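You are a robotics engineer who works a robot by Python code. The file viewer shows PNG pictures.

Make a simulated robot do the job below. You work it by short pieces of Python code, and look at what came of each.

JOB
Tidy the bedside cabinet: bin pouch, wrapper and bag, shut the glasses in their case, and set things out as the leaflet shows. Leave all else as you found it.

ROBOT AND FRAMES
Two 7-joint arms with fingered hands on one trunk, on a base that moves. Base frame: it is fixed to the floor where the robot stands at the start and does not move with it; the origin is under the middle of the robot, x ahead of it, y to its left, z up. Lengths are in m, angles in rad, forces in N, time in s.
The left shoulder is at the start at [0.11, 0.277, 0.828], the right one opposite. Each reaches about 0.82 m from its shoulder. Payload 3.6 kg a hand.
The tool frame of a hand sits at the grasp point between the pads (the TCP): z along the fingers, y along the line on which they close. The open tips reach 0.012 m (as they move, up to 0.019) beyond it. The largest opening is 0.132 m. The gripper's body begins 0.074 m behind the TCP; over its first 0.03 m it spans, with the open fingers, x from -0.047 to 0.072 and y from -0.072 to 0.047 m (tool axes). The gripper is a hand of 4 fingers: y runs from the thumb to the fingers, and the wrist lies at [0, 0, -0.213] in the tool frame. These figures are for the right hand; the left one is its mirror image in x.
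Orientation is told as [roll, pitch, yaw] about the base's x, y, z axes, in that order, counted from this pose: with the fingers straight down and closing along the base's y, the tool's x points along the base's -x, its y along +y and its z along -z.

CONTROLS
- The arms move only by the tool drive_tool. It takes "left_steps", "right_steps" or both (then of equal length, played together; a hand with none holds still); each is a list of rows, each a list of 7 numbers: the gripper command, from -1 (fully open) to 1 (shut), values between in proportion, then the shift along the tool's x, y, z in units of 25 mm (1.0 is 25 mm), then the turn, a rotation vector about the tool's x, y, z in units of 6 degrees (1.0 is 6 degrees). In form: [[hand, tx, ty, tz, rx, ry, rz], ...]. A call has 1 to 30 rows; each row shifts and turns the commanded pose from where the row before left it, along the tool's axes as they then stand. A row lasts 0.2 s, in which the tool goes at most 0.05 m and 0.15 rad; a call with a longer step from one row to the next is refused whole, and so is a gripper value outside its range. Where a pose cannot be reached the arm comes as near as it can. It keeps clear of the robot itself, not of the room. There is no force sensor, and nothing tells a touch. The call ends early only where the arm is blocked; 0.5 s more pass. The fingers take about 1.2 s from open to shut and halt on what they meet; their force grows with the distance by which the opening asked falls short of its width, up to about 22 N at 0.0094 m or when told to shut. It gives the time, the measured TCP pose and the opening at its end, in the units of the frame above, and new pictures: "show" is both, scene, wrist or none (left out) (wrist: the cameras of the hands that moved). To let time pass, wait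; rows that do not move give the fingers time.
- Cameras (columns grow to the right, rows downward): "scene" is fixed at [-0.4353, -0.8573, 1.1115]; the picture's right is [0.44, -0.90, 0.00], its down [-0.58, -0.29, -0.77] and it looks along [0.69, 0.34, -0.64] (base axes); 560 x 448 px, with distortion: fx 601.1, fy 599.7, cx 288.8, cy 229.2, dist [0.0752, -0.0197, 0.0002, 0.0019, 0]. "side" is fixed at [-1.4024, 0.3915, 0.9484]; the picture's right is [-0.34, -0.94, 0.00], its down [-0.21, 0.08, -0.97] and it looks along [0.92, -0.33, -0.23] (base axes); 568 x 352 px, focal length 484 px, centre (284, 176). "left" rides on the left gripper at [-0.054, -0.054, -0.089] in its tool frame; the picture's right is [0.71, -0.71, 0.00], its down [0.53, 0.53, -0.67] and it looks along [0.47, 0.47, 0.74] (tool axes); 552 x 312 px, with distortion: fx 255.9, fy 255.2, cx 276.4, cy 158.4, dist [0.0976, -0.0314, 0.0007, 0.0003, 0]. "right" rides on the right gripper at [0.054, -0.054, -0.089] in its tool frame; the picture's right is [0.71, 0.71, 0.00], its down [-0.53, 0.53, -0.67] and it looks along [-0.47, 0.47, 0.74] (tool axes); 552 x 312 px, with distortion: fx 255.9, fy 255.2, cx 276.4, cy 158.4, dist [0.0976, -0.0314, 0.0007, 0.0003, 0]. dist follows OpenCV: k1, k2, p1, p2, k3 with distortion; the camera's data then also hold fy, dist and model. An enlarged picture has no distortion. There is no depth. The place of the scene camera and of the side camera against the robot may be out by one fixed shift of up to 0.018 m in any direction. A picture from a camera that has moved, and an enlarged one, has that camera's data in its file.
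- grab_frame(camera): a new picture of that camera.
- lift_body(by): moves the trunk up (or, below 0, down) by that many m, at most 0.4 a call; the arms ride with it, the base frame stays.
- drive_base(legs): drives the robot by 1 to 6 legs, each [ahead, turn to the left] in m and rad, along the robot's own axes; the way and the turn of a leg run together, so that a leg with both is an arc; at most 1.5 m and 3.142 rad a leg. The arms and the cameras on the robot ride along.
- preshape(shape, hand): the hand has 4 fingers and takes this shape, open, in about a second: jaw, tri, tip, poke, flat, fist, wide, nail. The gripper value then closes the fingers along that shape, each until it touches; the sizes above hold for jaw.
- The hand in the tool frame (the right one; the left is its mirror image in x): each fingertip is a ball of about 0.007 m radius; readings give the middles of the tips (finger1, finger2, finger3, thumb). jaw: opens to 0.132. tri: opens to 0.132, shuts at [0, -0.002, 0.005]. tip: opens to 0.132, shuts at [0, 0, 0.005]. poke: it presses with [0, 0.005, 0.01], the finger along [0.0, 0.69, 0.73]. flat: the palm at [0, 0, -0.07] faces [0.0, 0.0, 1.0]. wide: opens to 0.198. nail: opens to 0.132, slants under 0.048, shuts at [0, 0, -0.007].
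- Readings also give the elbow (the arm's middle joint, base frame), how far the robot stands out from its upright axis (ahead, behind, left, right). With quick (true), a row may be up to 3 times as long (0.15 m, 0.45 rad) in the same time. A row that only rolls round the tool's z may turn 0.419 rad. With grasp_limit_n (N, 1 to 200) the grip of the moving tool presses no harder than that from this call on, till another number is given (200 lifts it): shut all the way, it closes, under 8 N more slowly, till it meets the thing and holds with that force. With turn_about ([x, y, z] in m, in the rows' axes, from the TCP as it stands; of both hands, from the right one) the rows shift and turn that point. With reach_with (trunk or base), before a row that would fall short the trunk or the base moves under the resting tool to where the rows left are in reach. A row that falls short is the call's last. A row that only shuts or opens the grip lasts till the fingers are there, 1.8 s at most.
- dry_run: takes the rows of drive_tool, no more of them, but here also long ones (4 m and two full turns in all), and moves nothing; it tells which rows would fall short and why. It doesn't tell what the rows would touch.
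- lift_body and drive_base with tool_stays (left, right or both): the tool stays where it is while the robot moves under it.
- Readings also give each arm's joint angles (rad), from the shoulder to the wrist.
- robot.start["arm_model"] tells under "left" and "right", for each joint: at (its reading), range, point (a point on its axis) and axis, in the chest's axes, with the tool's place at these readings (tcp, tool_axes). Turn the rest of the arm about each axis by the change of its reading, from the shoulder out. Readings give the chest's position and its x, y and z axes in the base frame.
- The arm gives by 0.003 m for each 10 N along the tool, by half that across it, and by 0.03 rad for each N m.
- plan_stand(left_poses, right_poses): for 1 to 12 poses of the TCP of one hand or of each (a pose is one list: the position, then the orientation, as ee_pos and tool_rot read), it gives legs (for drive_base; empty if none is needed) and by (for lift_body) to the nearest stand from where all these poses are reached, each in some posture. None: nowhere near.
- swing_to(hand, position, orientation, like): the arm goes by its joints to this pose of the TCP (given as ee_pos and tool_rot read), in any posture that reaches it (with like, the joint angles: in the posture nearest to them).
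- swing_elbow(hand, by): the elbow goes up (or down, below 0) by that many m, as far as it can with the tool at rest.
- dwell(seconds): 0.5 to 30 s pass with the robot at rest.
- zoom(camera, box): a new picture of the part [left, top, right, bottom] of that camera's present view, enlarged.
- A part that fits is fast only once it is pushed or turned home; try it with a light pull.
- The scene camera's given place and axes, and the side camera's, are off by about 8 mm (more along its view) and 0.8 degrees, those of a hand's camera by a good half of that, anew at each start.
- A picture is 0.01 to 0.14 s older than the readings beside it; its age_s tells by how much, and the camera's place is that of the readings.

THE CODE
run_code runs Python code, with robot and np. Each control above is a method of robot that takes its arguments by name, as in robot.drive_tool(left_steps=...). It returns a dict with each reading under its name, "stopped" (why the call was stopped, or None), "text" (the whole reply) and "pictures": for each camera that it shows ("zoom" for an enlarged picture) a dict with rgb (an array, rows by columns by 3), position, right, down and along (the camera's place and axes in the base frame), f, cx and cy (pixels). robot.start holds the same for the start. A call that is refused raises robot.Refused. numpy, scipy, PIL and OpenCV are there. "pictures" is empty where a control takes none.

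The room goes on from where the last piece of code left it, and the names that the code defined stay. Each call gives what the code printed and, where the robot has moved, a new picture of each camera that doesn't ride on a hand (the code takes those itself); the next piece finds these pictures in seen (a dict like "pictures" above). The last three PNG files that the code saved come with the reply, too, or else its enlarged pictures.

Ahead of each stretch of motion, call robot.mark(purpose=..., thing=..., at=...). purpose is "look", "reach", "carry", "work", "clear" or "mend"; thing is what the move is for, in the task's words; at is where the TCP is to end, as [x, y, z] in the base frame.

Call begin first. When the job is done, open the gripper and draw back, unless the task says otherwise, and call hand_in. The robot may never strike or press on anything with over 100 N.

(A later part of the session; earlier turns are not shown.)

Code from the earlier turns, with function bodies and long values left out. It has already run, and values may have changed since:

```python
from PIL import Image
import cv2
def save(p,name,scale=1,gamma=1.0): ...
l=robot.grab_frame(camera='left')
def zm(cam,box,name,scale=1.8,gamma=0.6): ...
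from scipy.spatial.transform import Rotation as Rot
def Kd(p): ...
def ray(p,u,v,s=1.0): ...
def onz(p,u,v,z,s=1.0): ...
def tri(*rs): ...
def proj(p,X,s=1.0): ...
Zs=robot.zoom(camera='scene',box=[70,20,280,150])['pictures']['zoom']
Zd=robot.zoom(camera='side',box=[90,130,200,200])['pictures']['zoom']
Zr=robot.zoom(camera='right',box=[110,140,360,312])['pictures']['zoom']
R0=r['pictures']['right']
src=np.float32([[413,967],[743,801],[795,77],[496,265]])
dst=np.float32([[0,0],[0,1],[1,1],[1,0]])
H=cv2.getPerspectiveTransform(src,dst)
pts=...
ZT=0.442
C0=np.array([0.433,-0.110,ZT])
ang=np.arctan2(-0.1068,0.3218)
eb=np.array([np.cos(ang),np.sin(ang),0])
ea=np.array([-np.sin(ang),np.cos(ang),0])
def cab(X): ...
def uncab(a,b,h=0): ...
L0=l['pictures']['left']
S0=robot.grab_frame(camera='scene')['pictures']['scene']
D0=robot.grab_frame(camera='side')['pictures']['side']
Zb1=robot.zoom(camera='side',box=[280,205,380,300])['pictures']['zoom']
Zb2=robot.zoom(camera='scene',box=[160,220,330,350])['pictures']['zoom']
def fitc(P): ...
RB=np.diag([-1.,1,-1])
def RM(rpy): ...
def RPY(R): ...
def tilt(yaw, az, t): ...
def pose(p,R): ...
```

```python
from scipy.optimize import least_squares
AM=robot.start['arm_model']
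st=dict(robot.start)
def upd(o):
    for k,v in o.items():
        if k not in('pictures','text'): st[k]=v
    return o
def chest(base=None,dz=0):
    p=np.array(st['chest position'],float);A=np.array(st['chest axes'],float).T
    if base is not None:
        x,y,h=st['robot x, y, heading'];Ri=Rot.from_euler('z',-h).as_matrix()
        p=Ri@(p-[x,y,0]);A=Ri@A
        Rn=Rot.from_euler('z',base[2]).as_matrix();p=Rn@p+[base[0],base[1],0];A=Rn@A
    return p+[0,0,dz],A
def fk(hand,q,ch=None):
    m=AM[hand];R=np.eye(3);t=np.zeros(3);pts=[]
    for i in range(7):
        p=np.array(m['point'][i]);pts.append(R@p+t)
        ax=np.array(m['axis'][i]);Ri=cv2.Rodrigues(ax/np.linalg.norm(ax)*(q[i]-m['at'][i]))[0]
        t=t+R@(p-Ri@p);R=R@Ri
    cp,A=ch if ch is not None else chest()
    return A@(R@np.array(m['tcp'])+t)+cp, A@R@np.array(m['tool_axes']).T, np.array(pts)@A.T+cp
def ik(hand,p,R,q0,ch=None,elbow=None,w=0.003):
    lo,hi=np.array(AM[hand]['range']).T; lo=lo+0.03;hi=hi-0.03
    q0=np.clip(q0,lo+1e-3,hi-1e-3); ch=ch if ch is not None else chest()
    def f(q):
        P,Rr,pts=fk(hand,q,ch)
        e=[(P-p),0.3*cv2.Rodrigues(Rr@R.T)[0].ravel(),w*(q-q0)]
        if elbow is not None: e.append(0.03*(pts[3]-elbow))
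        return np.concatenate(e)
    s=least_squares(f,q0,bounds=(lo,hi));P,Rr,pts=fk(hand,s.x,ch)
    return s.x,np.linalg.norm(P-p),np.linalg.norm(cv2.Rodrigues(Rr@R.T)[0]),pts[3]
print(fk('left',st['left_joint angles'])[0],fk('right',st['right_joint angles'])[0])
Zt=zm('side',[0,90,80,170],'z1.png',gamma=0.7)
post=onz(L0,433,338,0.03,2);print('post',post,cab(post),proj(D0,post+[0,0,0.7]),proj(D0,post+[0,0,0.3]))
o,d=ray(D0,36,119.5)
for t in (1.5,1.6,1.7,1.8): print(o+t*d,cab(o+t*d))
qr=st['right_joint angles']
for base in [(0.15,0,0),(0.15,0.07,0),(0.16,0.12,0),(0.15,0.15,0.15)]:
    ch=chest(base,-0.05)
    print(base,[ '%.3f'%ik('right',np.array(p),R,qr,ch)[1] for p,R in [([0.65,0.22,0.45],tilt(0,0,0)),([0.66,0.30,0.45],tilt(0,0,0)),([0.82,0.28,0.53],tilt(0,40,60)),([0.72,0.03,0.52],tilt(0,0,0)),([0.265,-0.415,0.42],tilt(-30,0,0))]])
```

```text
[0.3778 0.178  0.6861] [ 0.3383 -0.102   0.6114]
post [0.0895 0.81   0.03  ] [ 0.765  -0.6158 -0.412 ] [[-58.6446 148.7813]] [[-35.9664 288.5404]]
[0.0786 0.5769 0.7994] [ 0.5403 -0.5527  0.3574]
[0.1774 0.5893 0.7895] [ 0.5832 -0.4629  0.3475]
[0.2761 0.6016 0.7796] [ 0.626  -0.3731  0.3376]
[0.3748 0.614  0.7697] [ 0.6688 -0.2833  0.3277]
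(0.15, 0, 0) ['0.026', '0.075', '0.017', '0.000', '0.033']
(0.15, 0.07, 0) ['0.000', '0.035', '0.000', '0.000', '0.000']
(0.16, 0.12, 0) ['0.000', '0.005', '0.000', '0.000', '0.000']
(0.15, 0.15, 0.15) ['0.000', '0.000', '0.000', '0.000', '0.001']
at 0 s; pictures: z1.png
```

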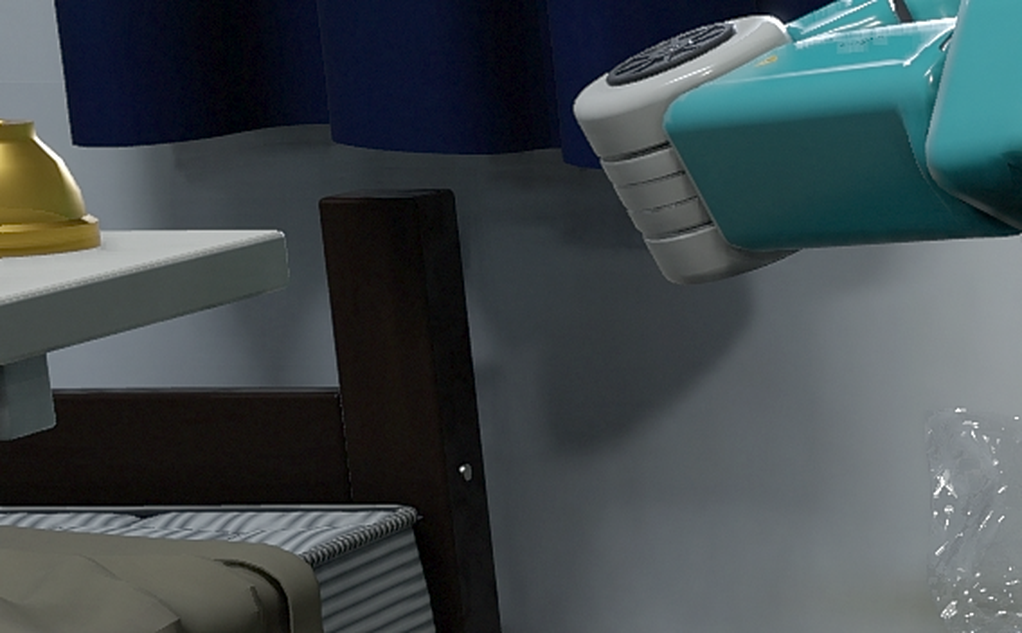

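```python
def lookR(hand,az,dn,roll=0):
    # tool z toward azimuth az, dn degrees below level; the camera on top (it looks 42 deg farther down)
    az,dn=np.radians([az,dn]);z=np.array([np.cos(az)*np.cos(dn),np.sin(az)*np.cos(dn),-np.sin(dn)])
    d=np.array([-np.cos(az)*np.sin(dn),-np.sin(az)*np.sin(dn),-np.cos(dn)]);s=np.cross(z,d)
    if hand=='left': x=(d-s)/2**.5;y=(d+s)/2**.5
    else: x=(-d-s)/2**.5;y=(d-s)/2**.5
    R=np.stack([x,y,z],1);return R@Rot.from_euler('z',np.radians(roll)).as_matrix()
ql=np.array(st['left_joint angles'])
for p,R in [([0.58,0.35,0.72],lookR('left',-25,12)),([0.56,0.33,0.70],lookR('left',-28,15))]:
  print(np.linalg.det(R))
  for q0 in (ql,ql+[-.5,-.5,.7,0,1,-1,-2],ql+[-.5,-.5,.7,0,1,-1,-0.5]):
    q,e1,e2,el=ik('left',np.array(p),R,q0,elbow=np.array([0.2,0.36,0.55]))
    print(q,e1,e2,el)
for s in np.linspace(0,1,7):
    P,Rr,pts=fk('left',ql+(q-ql)*s);print(P,Rr[:,2],pts[3],pts[5])
```

```text
1.0
[ 0.5616  0.4178  0.5194  2.1475 -2.163   1.2423 -1.1218] 6.306212683143994e-05 0.00021354294371796686 [0.2022 0.4035 0.5479]
[ 0.59    0.3668  0.5545  2.1489 -2.1795  1.2941 -1.1602] 4.515458614063012e-05 0.0003167557425749636 [0.2097 0.3882 0.5444]
[ 0.5515  0.4363  0.5073  2.1468 -2.1567  1.223  -1.109 ] 4.295685636281243e-06 0.00017121998885265467 [0.1995 0.409  0.5494]
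1.0
[ 0.5134  0.3912  0.498   2.2038 -2.15    1.2913 -1.1298] 7.720945175880675e-05 0.00024601322408180607 [0.1869 0.3982 0.54  ]
[ 0.5399  0.341   0.5311  2.205  -2.1658  1.3421 -1.1659] 4.062871485682662e-05 0.000304802582828849 [0.1938 0.3831 0.5364]
[ 0.5029  0.4114  0.4854  2.203  -2.1434  1.2703 -1.1164] 1.9623912255100513e-05 0.00017393044531706565 [0.1841 0.4041 0.5417]
[0.3778 0.178  0.6861] [-0.0001 -0.0005 -1.    ] [0.3708 0.4461 0.7894] [0.3778 0.1782 0.8989]
[0.3967 0.1341 0.6926] [ 0.0429 -0.2945 -0.9547] [0.363  0.4401 0.7408] [0.3875 0.1968 0.8959]
[0.4254 0.1101 0.7102] [ 0.1233 -0.5471 -0.8279] [0.3453 0.4346 0.6924] [0.3992 0.2266 0.8864]
[0.4647 0.1148 0.7296] [ 0.2605 -0.7138 -0.6501] [0.3178 0.429  0.6463] [0.4092 0.2668 0.868 ]
[0.5089 0.1538 0.7396] [ 0.4516 -0.7601 -0.4673] [0.2811 0.4226 0.6045] [0.4128 0.3156 0.8391]
[0.5462 0.2274 0.7309] [ 0.6663 -0.6704 -0.3265] [0.2361 0.4146 0.5691] [0.4043 0.3702 0.8005]
[0.56 0.33 0.7 ] [ 0.8528 -0.4536 -0.2588] [0.1841 0.4041 0.5417] [0.3785 0.4266 0.7551]
at 0 s; pictures: none, as the robot has not moved
```

```python
p=np.array([0.57,0.25,0.70]);R=lookR('left',-20,14)
q,e1,e2,el=ik('left',p,R,q,elbow=np.array([0.2,0.38,0.55]));print(q,e1,e2,el)
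for s in np.linspace(0,1,5):
    P,Rr,pts=fk('left',ql+(q-ql)*s);print(P,Rr[:,2],pts[3],pts[5])
robot.mark(purpose='look',thing='things on the bedside cabinet',at=p.tolist())
o=upd(robot.swing_to(hand='left',position=p.tolist(),orientation=RPY(R).tolist(),like=q.tolist()))
print(o['text'])
def cam(c,name=None,scale=2,gamma=0.8):
    p=robot.grab_frame(camera=c)['pictures'][c]
    if name: save(p,name,scale,gamma)
    return p
L1=cam('left','l.png')
```

```text
[ 0.5325  0.3265  0.1628  2.3334 -2.6383  1.1967 -0.796 ] 4.000347208971566e-05 0.00016272785655910594 [0.1938 0.3692 0.5318]
[0.3778 0.178  0.6861] [-0.0001 -0.0005 -1.    ] [0.3708 0.4461 0.7894] [0.3778 0.1782 0.8989]
[0.4136 0.1069 0.6846] [ 0.1447 -0.4031 -0.9036] [0.3584 0.4299 0.7128] [0.3829 0.1927 0.877 ]
[0.4675 0.0828 0.7079] [ 0.3656 -0.6596 -0.6567] [0.3228 0.413  0.6394] [0.3897 0.2232 0.8477]
[0.5315 0.1311 0.7226] [ 0.6603 -0.6408 -0.3916] [0.2662 0.3934 0.577 ] [0.3909 0.2675 0.8059]
[0.57 0.25 0.7 ] [ 0.9117 -0.332  -0.242 ] [0.1938 0.3692 0.5318] [0.3759 0.3207 0.7515]
time_s: 4.7
left_ee_pos: [0.5706, 0.2501, 0.7008]
left_tool_rot: [-1.227, -0.757, 0.983]
left_grip_width: 0.1321
left_shape: jaw
left_fingertips: [[-0.0725, 0.0002, 0.0045], [0.0003, 0.0732, 0.0055], [0.0729, 0.0002, 0.0045], [-0.0003, -0.0732, 0.0057]]
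left_joint angles: [1.23, 1.539, -1.182, 2.368, -0.115, -0.792, -2.204]
left_elbow: [0.2399, 0.5587, 0.8388]
right_ee_pos: [0.3392, -0.1011, 0.6122]
right_tool_rot: [0.0, 0.002, -0.001]
right_grip_width: 0.1319
right_shape: jaw
right_fingertips: [[0.0712, -0.0004, 0.0051], [-0.0001, 0.072, 0.005], [-0.0722, 0.0008, 0.0046], [0.0006, -0.0732, 0.005]]
right_joint angles: [1.398, 0.649, -0.932, 2.335, 1.429, -1.93, 0.298]
right_elbow: [0.3905, -0.3687, 0.7302]
trunk travel left (down, up): [-0.1, 0.576]
robot x, y, heading: [0.0004, -0.0027, 0.001]
stands out: [0.613, 0.25, 0.631, 0.439]
chest position: [0.0664, 0.0011, 0.8248]
chest axes: [[0.9495, 0.0, -0.3139], [0.0, 1.0, 0.0], [0.3139, 0.0, 0.9495]]
at 5 s; pictures: scene, side, l.png
```

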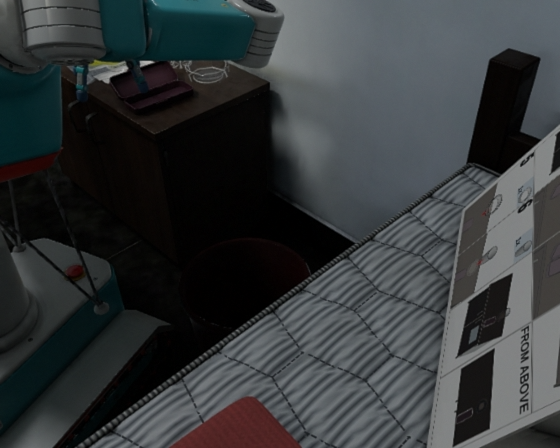

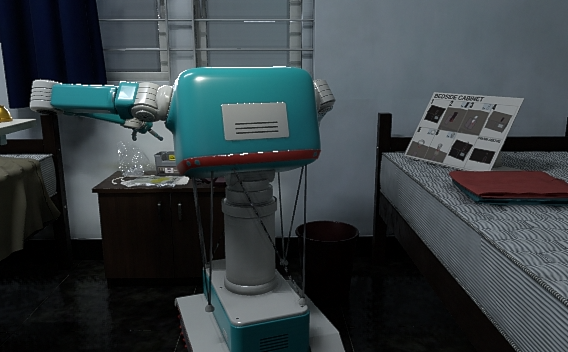

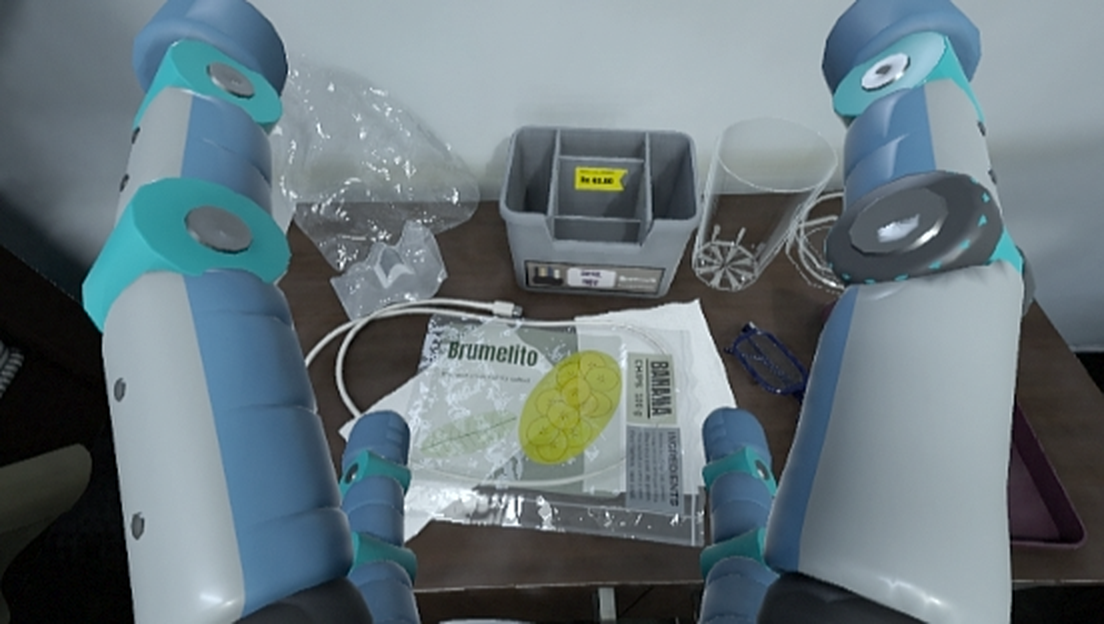

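```python
ZA=zm('left',[140,130,390,290],'z1.png',scale=2.2,gamma=0.9)
ZB=zm('left',[125,15,275,170],'z2.png',scale=2.2,gamma=0.9)
ZC=zm('left',[320,45,440,215],'z3.png',scale=2.2,gamma=0.9)
```

```text
at 5 s; pictures: z1.png, z2.png, z3.png
```

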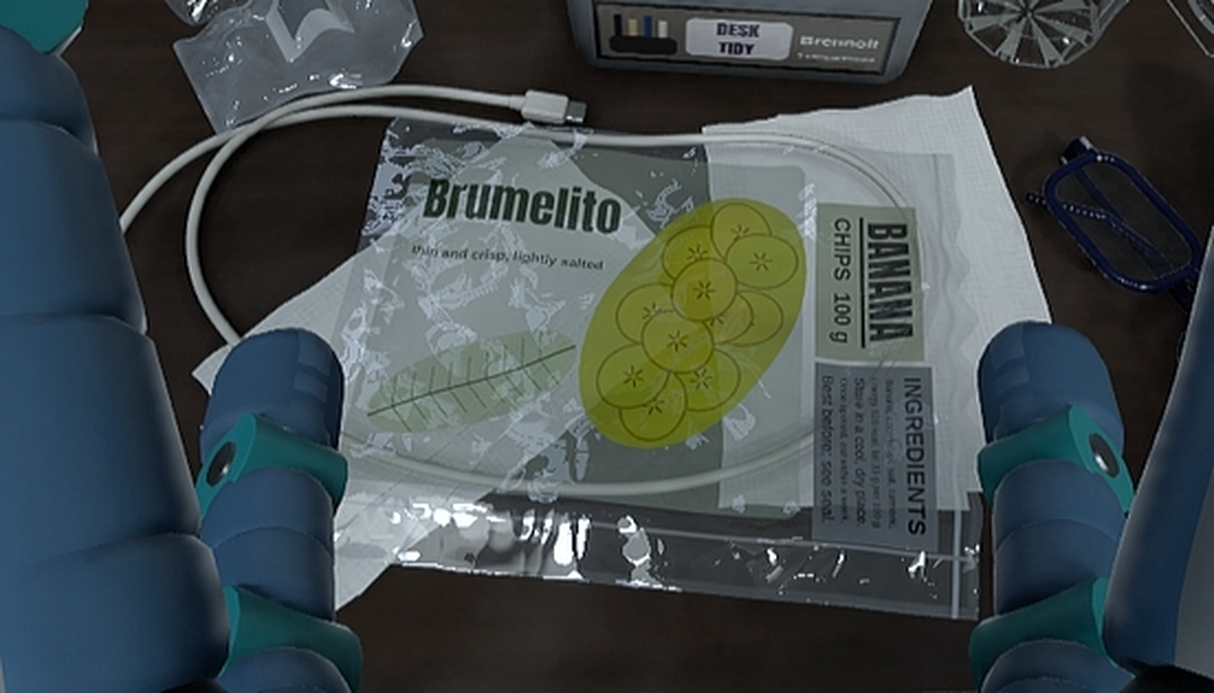

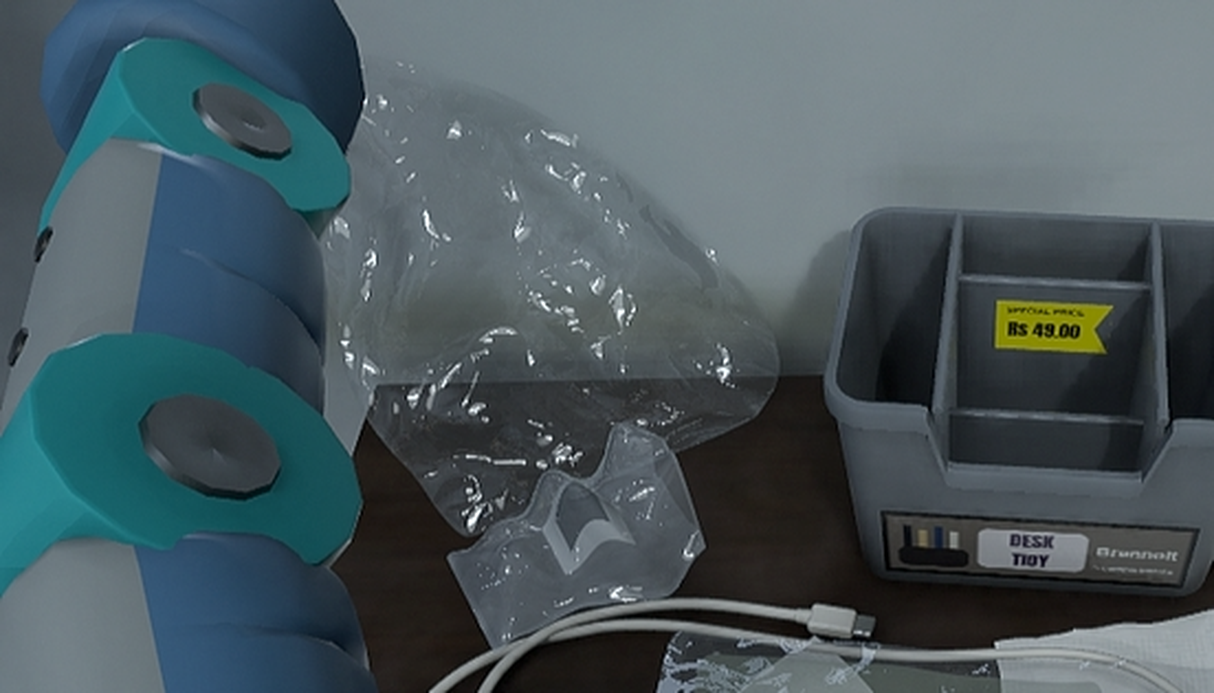

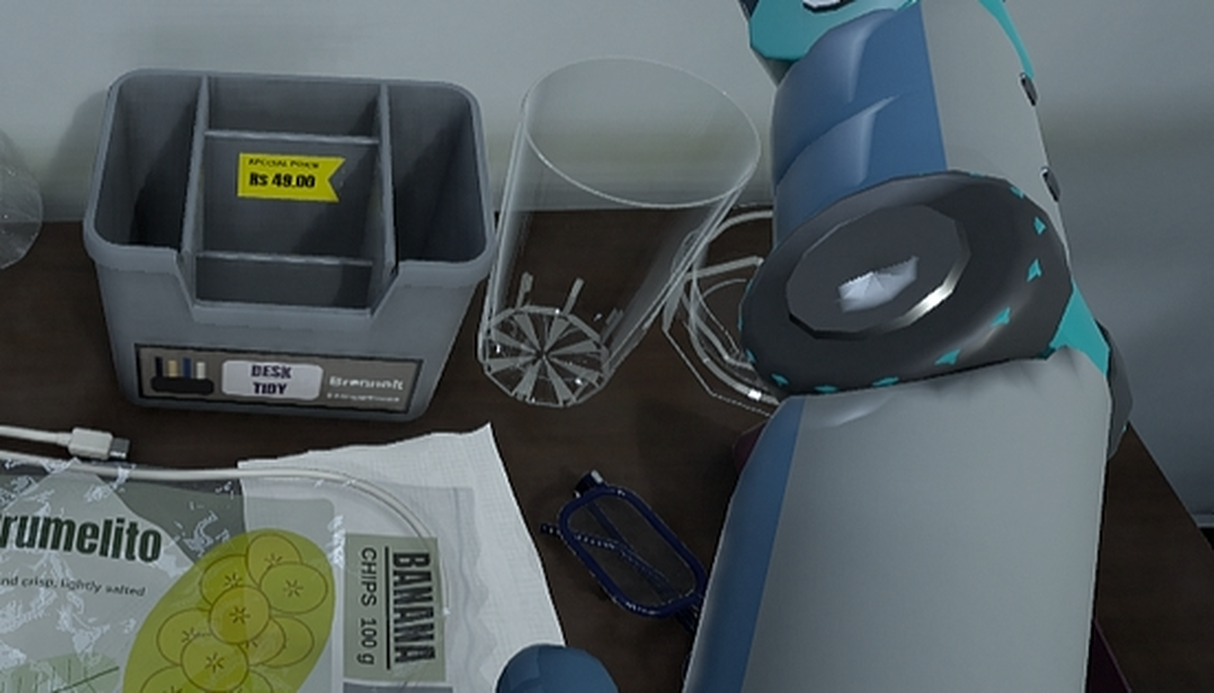

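```python
print('tissue corner',tri(ray(ZA,971,88,2.2),ray(Zr,391,374,1.8)))
print('pouch corner',tri(ray(ZA,977,619,2.2),ray(Zr,719,321,1.8)))
print('tissue corner2',tri(ray(ZA,336,608,2.2),ray(Zr,816,463,1.8)))
print('plug',tri(ray(ZA,585,112,2.2),ray(Zr,532,474,1.8)))
def ortho(p,name=None,h=0.0,a=(-0.03,0.65),b=(-0.04,0.38),res=0.0005,gamma=0.7,grid=0.05,marks=[]):
    A=np.arange(a[1],a[0],-res);B=np.arange(b[1],b[0],-res)
    AA,BB=np.meshgrid(A,B);X=C0+AA[...,None]*ea+BB[...,None]*eb+[0,0,h]
    Xc=X.reshape(-1,3)-p['position'];c=np.stack([Xc@p['right'],Xc@p['down'],Xc@p['along']],1)
    K,d=Kd(p);x=c[:,0]/c[:,2];y=c[:,1]/c[:,2];r2=x*x+y*y;k=1+d[0]*r2+d[1]*r2*r2
    u=(x*k+2*d[2]*x*y+d[3]*(r2+2*x*x))*K[0,0]+K[0,2];v=(y*k+d[2]*(r2+2*y*y)+2*d[3]*x*y)*K[1,1]+K[1,2]
    u[(c[:,2]<0)|(r2>2.2)]=-10
    im=cv2.remap(np.asarray(p['rgb']),u.reshape(AA.shape).astype(np.float32),v.reshape(AA.shape).astype(np.float32),cv2.INTER_CUBIC)
    im=(255*(im/255.)**gamma).astype(np.uint8);ov=im.copy()
    if grid:
        for g in np.arange(np.ceil(a[0]/grid)*grid,a[1],grid):
            x=int(round((a[1]-g)/res));cv2.line(ov,(x,0),(x,im.shape[0]),(0,255,255),1);cv2.putText(im,'%.2f'%g,(x+2,12),0,0.42,(255,255,0),1)
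        for g in np.arange(np.ceil(b[0]/grid)*grid,b[1],grid):
            y=int(round((b[1]-g)/res));cv2.line(ov,(0,y),(im.shape[1],y),(0,255,255),1);cv2.putText(im,'%.2f'%g,(2,y-2),0,0.42,(255,255,0),1)
        im=cv2.addWeighted(im,0.75,ov,0.25,0)
    for m in marks: cv2.circle(im,(int((a[1]-m[0])/res),int((b[1]-m[1])/res)),4,(255,0,0),1)
    if name: Image.fromarray(im).save(name)
    return im
ortho(L1,'o1.png',res=0.0006);ortho(R0,'o2.png',res=0.0006);ortho(ZA,'o3.png',a=(0.17,0.56),b=(-0.01,0.26),res=0.0003,grid=0.02);
```

```text
tissue corner (array([0.7013, 0.0755, 0.4512]), [0.0035821575525387594, 0.0035821575525387733])
pouch corner (array([0.5345, 0.1658, 0.4521]), [0.002858614659417857, 0.002858614659417848])
tissue corner2 (array([0.5987, 0.336 , 0.4548]), [0.0031961319231407362, 0.0031961319231406326])
plug (array([0.7404, 0.216 , 0.4531]), [0.004868634238599756, 0.004868634238599875])
at 5 s; pictures: o1.png, o2.png, o3.png
```

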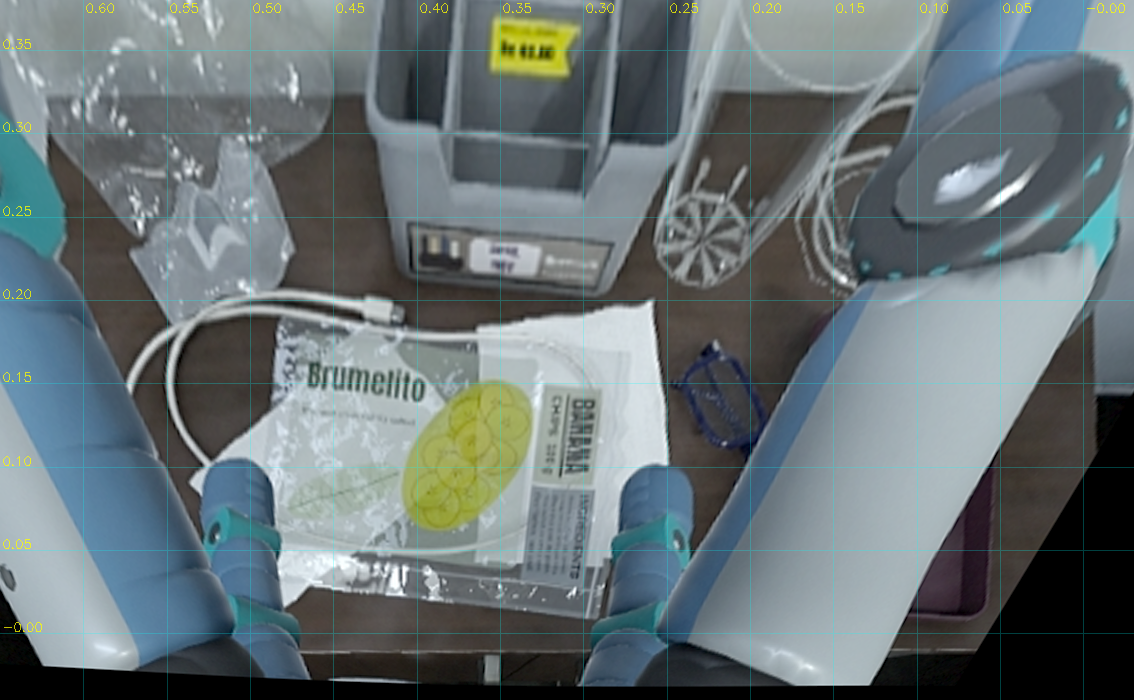

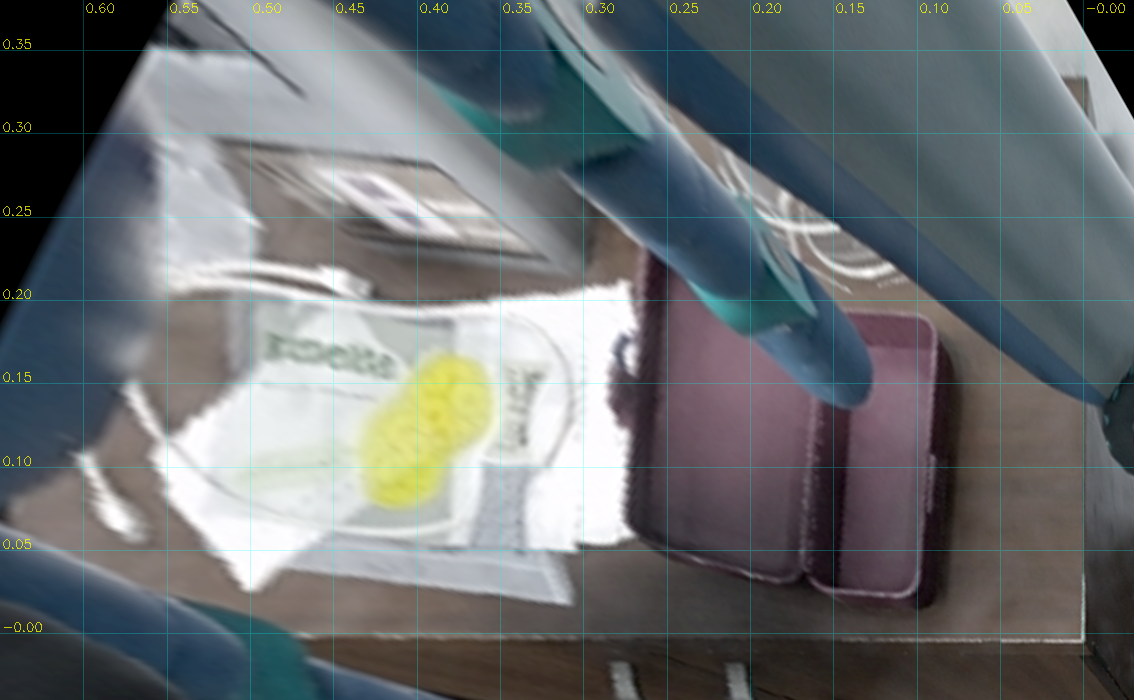

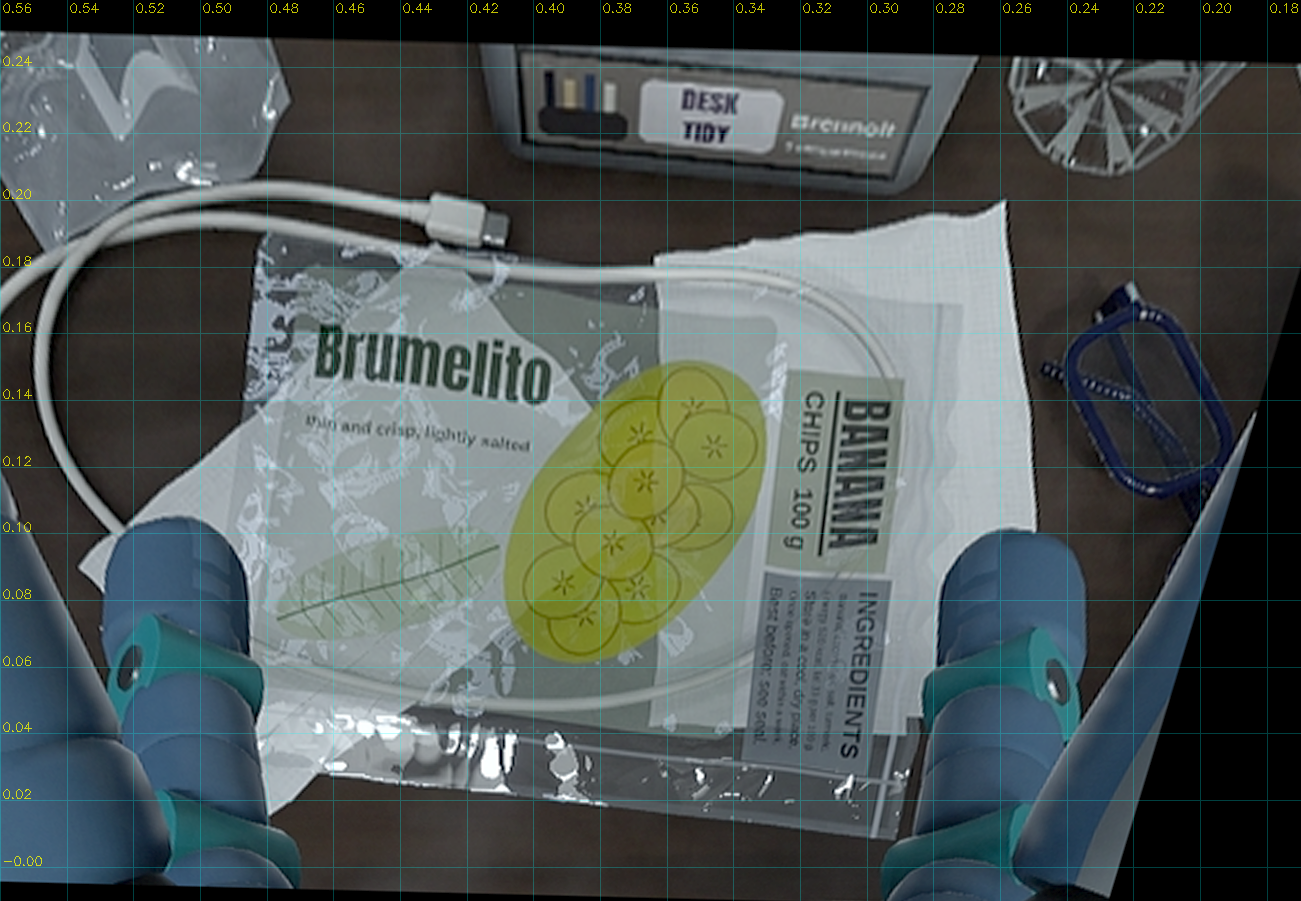

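```python
print('leaflet BL',tri(ray(S0,932,413,2),ray(D0,808,311,2)))
print('post top',tri(ray(S0,978,118,2),ray(D0,760,229,2)))
print('mattress corner',tri(ray(S0,940,327,2),ray(D0,763,305,2)))
print('sheet corner',tri(ray(S0,497,793,2),ray(D0,901,345,2)))
for u,v in [(940,327),(620,555),(400,712),(150,892)]: 
    X=onz(S0,u,v,0.60,2);print(X,cab(X))
print('cab bottom',onz(S0,355,526,0.04,2),cab(onz(S0,355,526,0.04,2)))
ql=np.array(st['left_joint angles'])
for h in (-25,-30,-35):
  for dz in (-0.05,-0.1):
    ch=chest((0.0,0,np.radians(h)),dz);out=[]
    for p,R in [([0.6,0.2,0.45],tilt(-110,0,0)),([0.806,0.314,0.455],tilt(-110,0,0)),([0.866,0.305,0.54],tilt(-110,10,35)),([0.265,-0.415,0.40],tilt(-170,-90,25))]:
        q,e1,e2,el=ik('left',np.array(p),R,np.array([1.4,0.6,-0.7,1.5,-1.4,1.6,-1.5]),ch);out.append((round(e1,3),np.round(q,2).tolist()))
    print(h,dz,[o[0] for o in out],out[-1][1])
```

```text
leaflet BL (array([ 0.3127, -0.7753,  0.5679]), [0.005128227965220714, 0.005128227965220622])
post top (array([ 0.4647, -0.7407,  0.7271]), [0.004830087159888317, 0.004830087159888432])
mattress corner (array([ 0.4485, -0.7499,  0.5572]), [0.0074043483200734355, 0.007404348320073263])
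sheet corner (array([-0.1312, -0.6595,  0.5966]), [0.006040222970117564, 0.006040222970117503])
[ 0.3689 -0.7623  0.6   ] [-0.6393  0.1446  0.158 ]
[ 0.0397 -0.6498  0.6   ] [-0.6362 -0.2032  0.158 ]
[-0.1182 -0.5952  0.6   ] [-0.6342 -0.3703  0.158 ]
[-0.2539 -0.5485  0.6   ] [-0.6326 -0.5138  0.158 ]
cab bottom [ 0.4558 -0.0924  0.04  ] [ 0.0239  0.0161 -0.402 ]
-25 -0.05 [np.float64(0.0), np.float64(0.038), np.float64(0.0), np.float64(0.0)] [1.61, -0.26, -1.43, 0.89, -2.1, 0.95, -2.51]
-25 -0.1 [np.float64(0.0), np.float64(0.036), np.float64(0.0), np.float64(0.0)] [1.69, -0.2, -1.37, 1.02, -2.07, 1.05, -2.46]
-30 -0.05 [np.float64(0.0), np.float64(0.035), np.float64(0.0), np.float64(0.0)] [1.58, -0.12, -1.44, 1.06, -2.16, 0.99, -2.38]
-30 -0.1 [np.float64(0.0), np.float64(0.034), np.float64(0.0), np.float64(0.0)] [1.66, -0.07, -1.37, 1.17, -2.12, 1.09, -2.35]
-35 -0.05 [np.float64(0.0), np.float64(0.034), np.float64(0.0), np.float64(0.0)] [1.55, 0.0, -1.43, 1.21, -2.22, 1.04, -2.27]
-35 -0.1 [np.float64(0.0), np.float64(0.033), np.float64(0.0), np.float64(0.0)] [1.62, 0.05, -1.37, 1.31, -2.18, 1.13, -2.25]
at 5 s; pictures: none, as the robot has not moved
```

```python
robot.mark(purpose='reach',thing='pouch',at=[0.66,-0.07,0.70])
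o=upd(robot.drive_base(legs=[[0.04,0],[0,-0.52]]))
print(o['text'])
L2=cam('left','l.png');R2=cam('right','r.png')
```

```text
time_s: 7.7
left_ee_pos: [0.6663, -0.0466, 0.7006]
left_tool_rot: [-1.227, -0.756, 0.452]
left_grip_width: 0.1321
left_shape: jaw
left_fingertips: [[-0.0725, 0.0002, 0.0045], [0.0003, 0.0732, 0.0055], [0.0729, 0.0002, 0.0045], [-0.0003, -0.0732, 0.0057]]
left_joint angles: [1.23, 1.538, -1.182, 2.37, -0.115, -0.794, -2.206]
left_elbow: [0.5417, 0.3868, 0.8381]
right_ee_pos: [0.2903, -0.2329, 0.6106]
right_tool_rot: [0.002, 0.002, -0.53]
right_grip_width: 0.1319
right_shape: jaw
right_fingertips: [[0.0712, -0.0004, 0.0051], [-0.0001, 0.072, 0.005], [-0.0722, 0.0008, 0.0046], [0.0006, -0.0732, 0.005]]
right_joint angles: [1.396, 0.654, -0.93, 2.34, 1.429, -1.93, 0.298]
right_elbow: [0.1991, -0.4916, 0.7304]
trunk travel left (down, up): [-0.102, 0.574]
robot x, y, heading: [0.0495, 0.0251, -0.528]
stands out: [0.612, 0.257, 0.63, 0.441]
chest position: [0.1079, -0.0081, 0.8245]
chest axes: [[0.8185, -0.4812, -0.3139], [0.5069, 0.862, 0.0], [0.2706, -0.1591, 0.9495]]
at 8 s; pictures: scene, side, l.png, r.png
```

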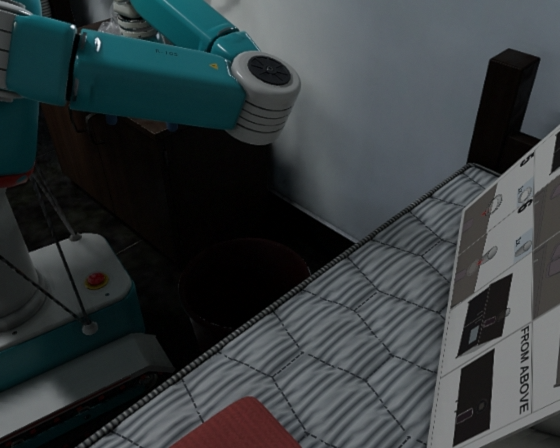

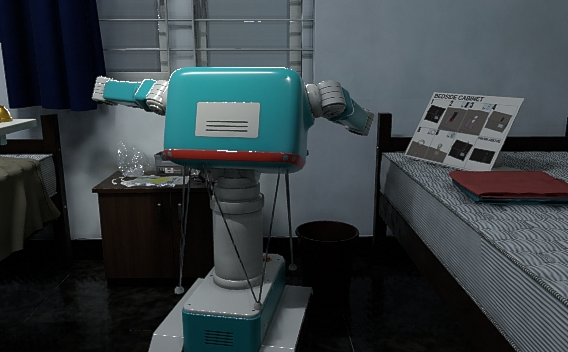

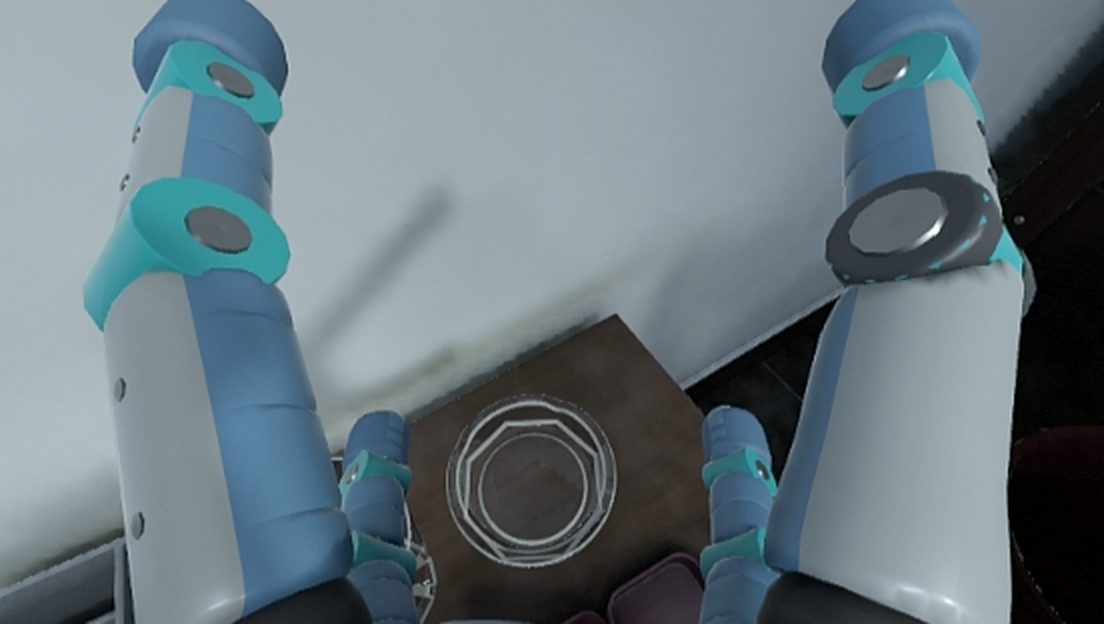

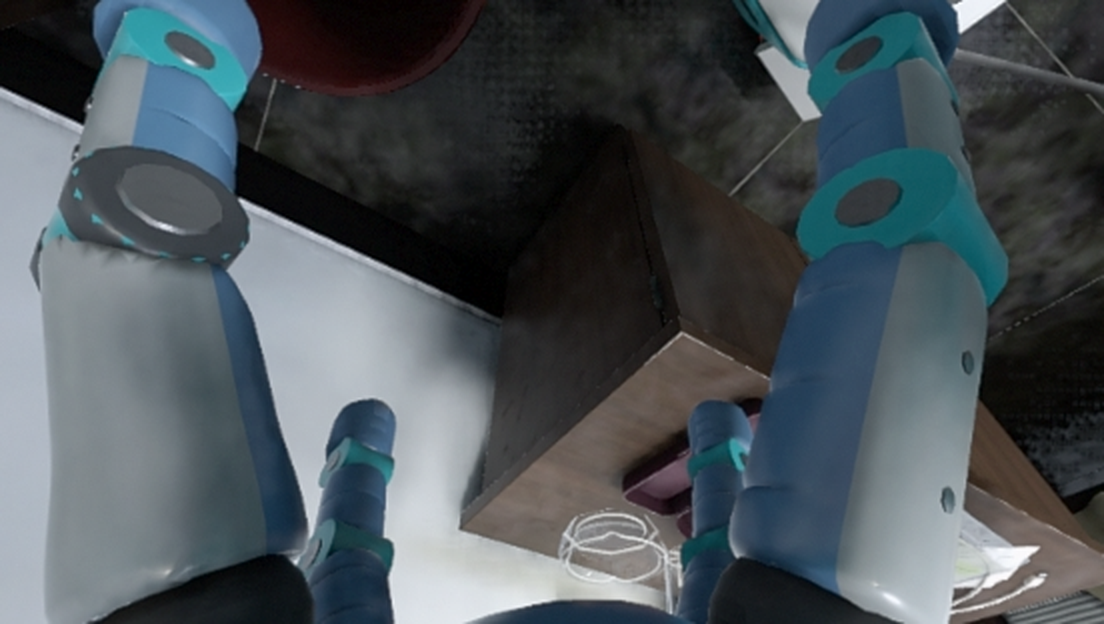

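```python
ZL2=zm('left',[205,145,355,312],'z1.png',scale=2.2,gamma=0.9)
ZR2=zm('right',[220,150,400,312],'z2.png',scale=2.2,gamma=0.9)
ZR2b=zm('right',[465,235,552,312],'z3.png',scale=2.2,gamma=0.9)
```

```text
at 8 s; pictures: z1.png, z2.png, z3.png
```

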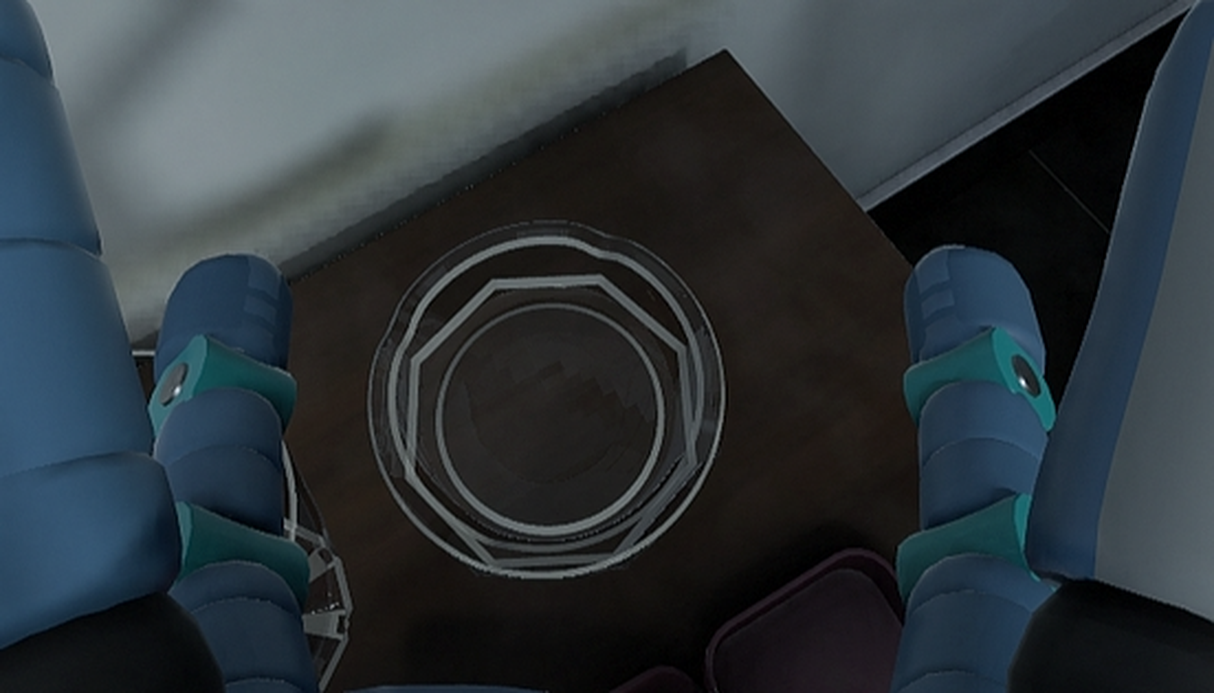

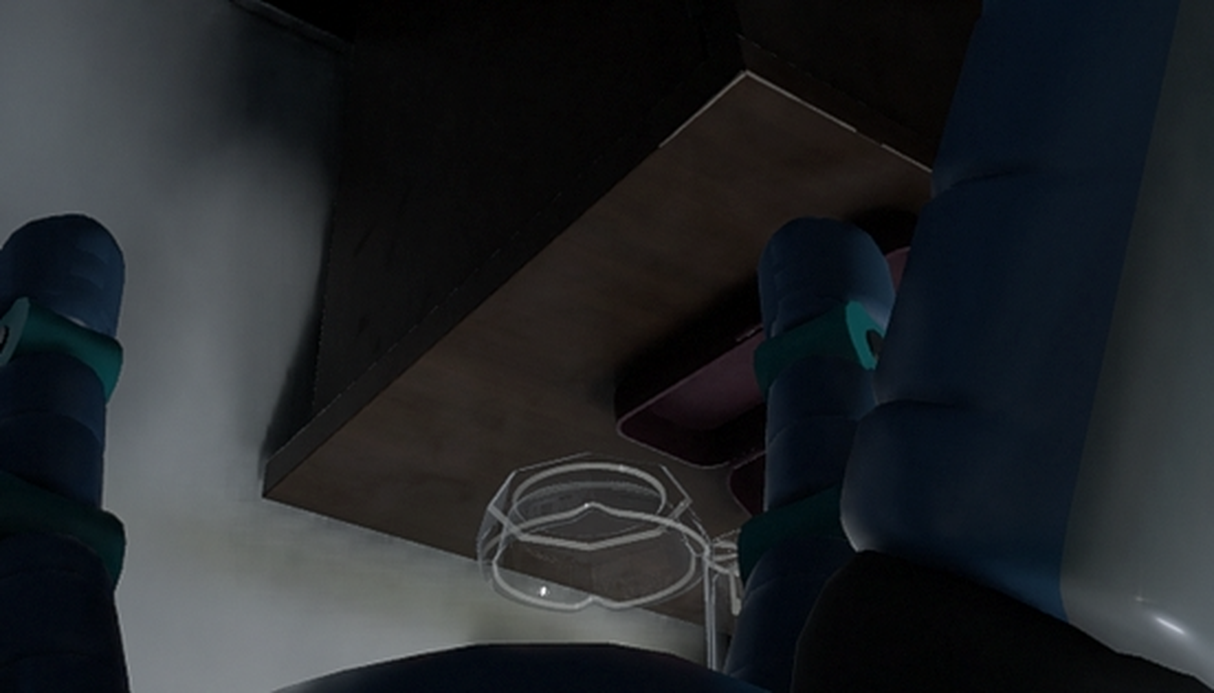

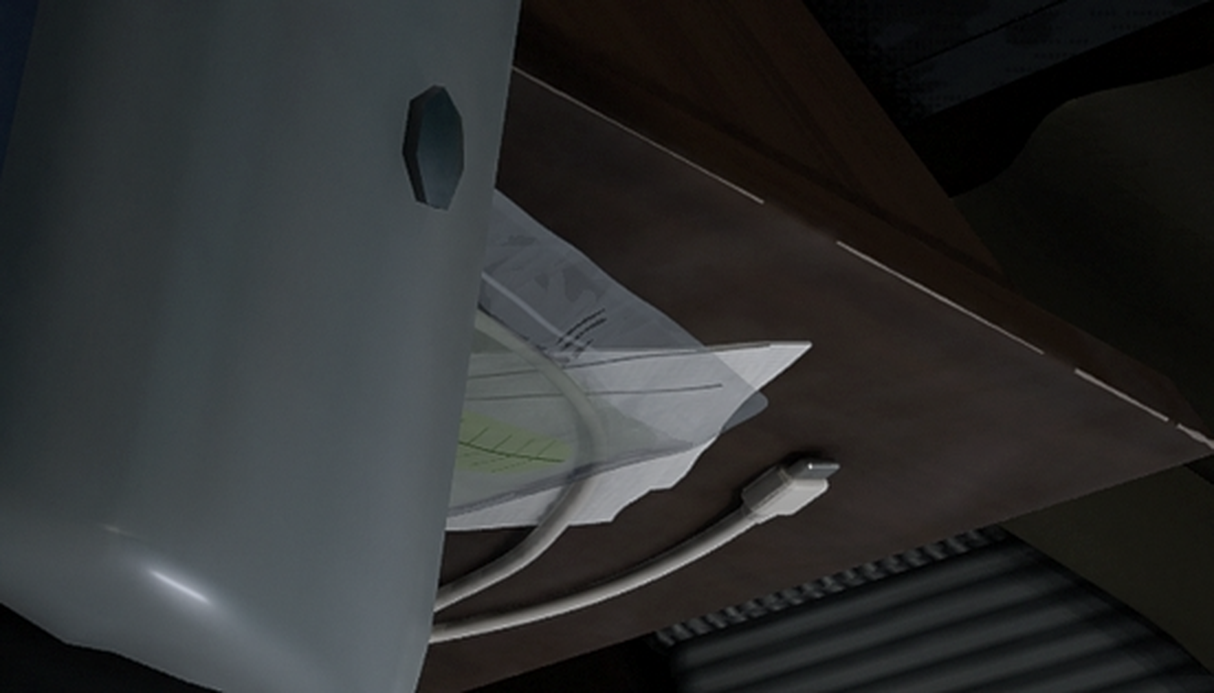

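```python
CAMS=['left','right','scene','side']
corr={c:np.zeros(6) for c in CAMS}
def cc(p,c,x=None):
    x=corr[c] if x is None else x
    A=np.stack([p['right'],p['down'],p['along']],1);A2=A@cv2.Rodrigues(np.array(x[3:],float))[0]
    q=dict(p);q['position']=np.array(p['position'])+A@x[:3];q['right'],q['down'],q['along']=A2.T;return q
OBS=[] # (cam, pic, u, v, scale, name)
def ob(c,p,s,**k):
    for n,v in k.items():
        for uv in (v if isinstance(v,list) else [v]): OBS.append((c,p,uv[0],uv[1],s,n))
ob('scene',Zs,1.8,FR=(408,634),BR=(959,384),front=[(90,437),(226,523)],back=[(770,292)])
ob('right',R0,2,FR=(428,186),BR=(24,375))
ob('right',Zr,1.8,t1=(391,374),pc=(719,321),t2=(816,463),plug2=(811,507),front=[(531,2),(836,417)])
ob('right',ZR2,2.2,FR=(746,72),BR=(263,496),front=[(930,171)])
ob('right',ZR2b,2.2,t2=(811,343),plug2=(838,466),front=[(513,68),(1166,419)],left=[(1210,456),(440,688)])
ob('left',ZL2,2.2,BR=(725,49),back=[(295,281)],right=[(912,262)])
ob('left',ZA,2.2,t1=(971,88),pc=(977,619),t2=(336,608))
ob('left',ZB,2.2,back=[(380,385),(820,375)])
ob('left',ZC,2.2,back=[(10,223)],right=[(1128,424),(1210,565)])
ob('left',L1,2,front=[(430,588),(690,584)])
ob('side',Zd,1.8,FL=(29,531),BL=(258,370),front=[(900,525)],t2=(358,513))
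KNOWN=[]
cabp=np.array([0.433,-0.11,0.445,ang,0.6,0.34]);PTS={}
def ba(verbose=True):
    global cabp,C0,ea,eb,ZT
    names=sorted({o[5] for o in OBS}-{'FR','BR','FL','BL','front','back','left','right'})
    for n in names:
        if n not in PTS: PTS[n]=tri(*[ray(cc(p,c),u,v,s) for c,p,u,v,s,m in OBS if m==n])[0]
    N=[]
    for c,p,u,v,s,n in OBS:
        K,d=Kd(p);N.append(np.r_[cv2.undistortPoints(np.array([[[(u+.5)/s-.5,(v+.5)/s-.5]]]),K,d)[0,0],1])
    def f(x):
        cp=x[24:30];O=cp[:3];b=np.array([np.cos(cp[3]),np.sin(cp[3]),0]);a=np.array([-b[1],b[0],0])
        G=dict(FR=O,BR=O+cp[5]*b,FL=O+cp[4]*a,BL=O+cp[4]*a+cp[5]*b);Ln=dict(front=(O,a),back=(G['BR'],a),right=(O,b),left=(G['FL'],b))
        for i,n in enumerate(names): G[n]=x[30+3*i:33+3*i]
        e=[]
        for (c,p,u,v,s,n),nn in zip(OBS,N):
            i=CAMS.index(c);q=cc(p,c,x[6*i:6*i+6]);r=np.stack([q['right'],q['down'],q['along']],1)@nn;r/=np.linalg.norm(r)
            sg=0.0025 if c in('left','right') else 0.001
            if n in Ln:
                m=np.cross(Ln[n][0]-q['position'],Ln[n][1]);e.append([r@m/np.linalg.norm(m)/sg])
            else:
                d=G[n]-q['position'];e.append(np.cross(r,d/np.linalg.norm(d))/sg)
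        for i,c in enumerate(CAMS):
            k=0.55 if i<2 else 1
            e.append(x[6*i:6*i+3]/(0.006*k));e.append(x[6*i+3:6*i+6]/(0.009*k))
        for n,ax,val,sg in KNOWN:
            e.append([((cp[2] if n=='top' else G[n][ax])-val)/sg])
        return np.concatenate(e)
    x0=np.concatenate([corr[c] for c in CAMS]+[cabp]+[PTS[n] for n in names])
    s=least_squares(f,x0,loss='soft_l1',f_scale=2.0);x=s.x;sd=np.sqrt(np.diag(np.linalg.pinv(s.jac.T@s.jac)))
    for i,c in enumerate(CAMS): corr[c]=x[6*i:6*i+6]
    cabp=x[24:30];C0=cabp[:3].copy();ZT=C0[2];eb=np.array([np.cos(cabp[3]),np.sin(cabp[3]),0]);ea=np.array([-eb[1],eb[0],0])
    for i,n in enumerate(names): PTS[n]=x[30+3*i:33+3*i]
    if verbose:
        print('rms',np.sqrt(np.mean(s.fun**2)),'max',np.abs(s.fun).max())
        for c in CAMS: print(c,corr[c])
        print('cab',cabp,'sd',sd[24:30])
        for n in names: print(n,cab(PTS[n]))
ba()
```

```text
rms 0.4777151602975061 max 1.870873923998106
left [-0.001  -0.0017 -0.0024  0.0028  0.0002  0.0011]
right [ 0.0031 -0.0024  0.0007  0.001  -0.0017 -0.0029]
scene [-0.0018 -0.001   0.0013 -0.003  -0.0064  0.0046]
side [-0.0007  0.0029 -0.0011 -0.0067 -0.001   0.0012]
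cab [ 0.4219 -0.1083  0.4462 -0.3231  0.6198  0.3329] sd [0.0021 0.0017 0.0032 0.0034 0.0043 0.002 ]
pc [0.2958 0.0191 0.0033]
plug2 [ 0.5634  0.0575 -0.0017]
t1 [0.2636 0.2071 0.0038]
t2 [0.4815 0.0264 0.0026]
at 8 s; pictures: none, as the robot has not moved
```

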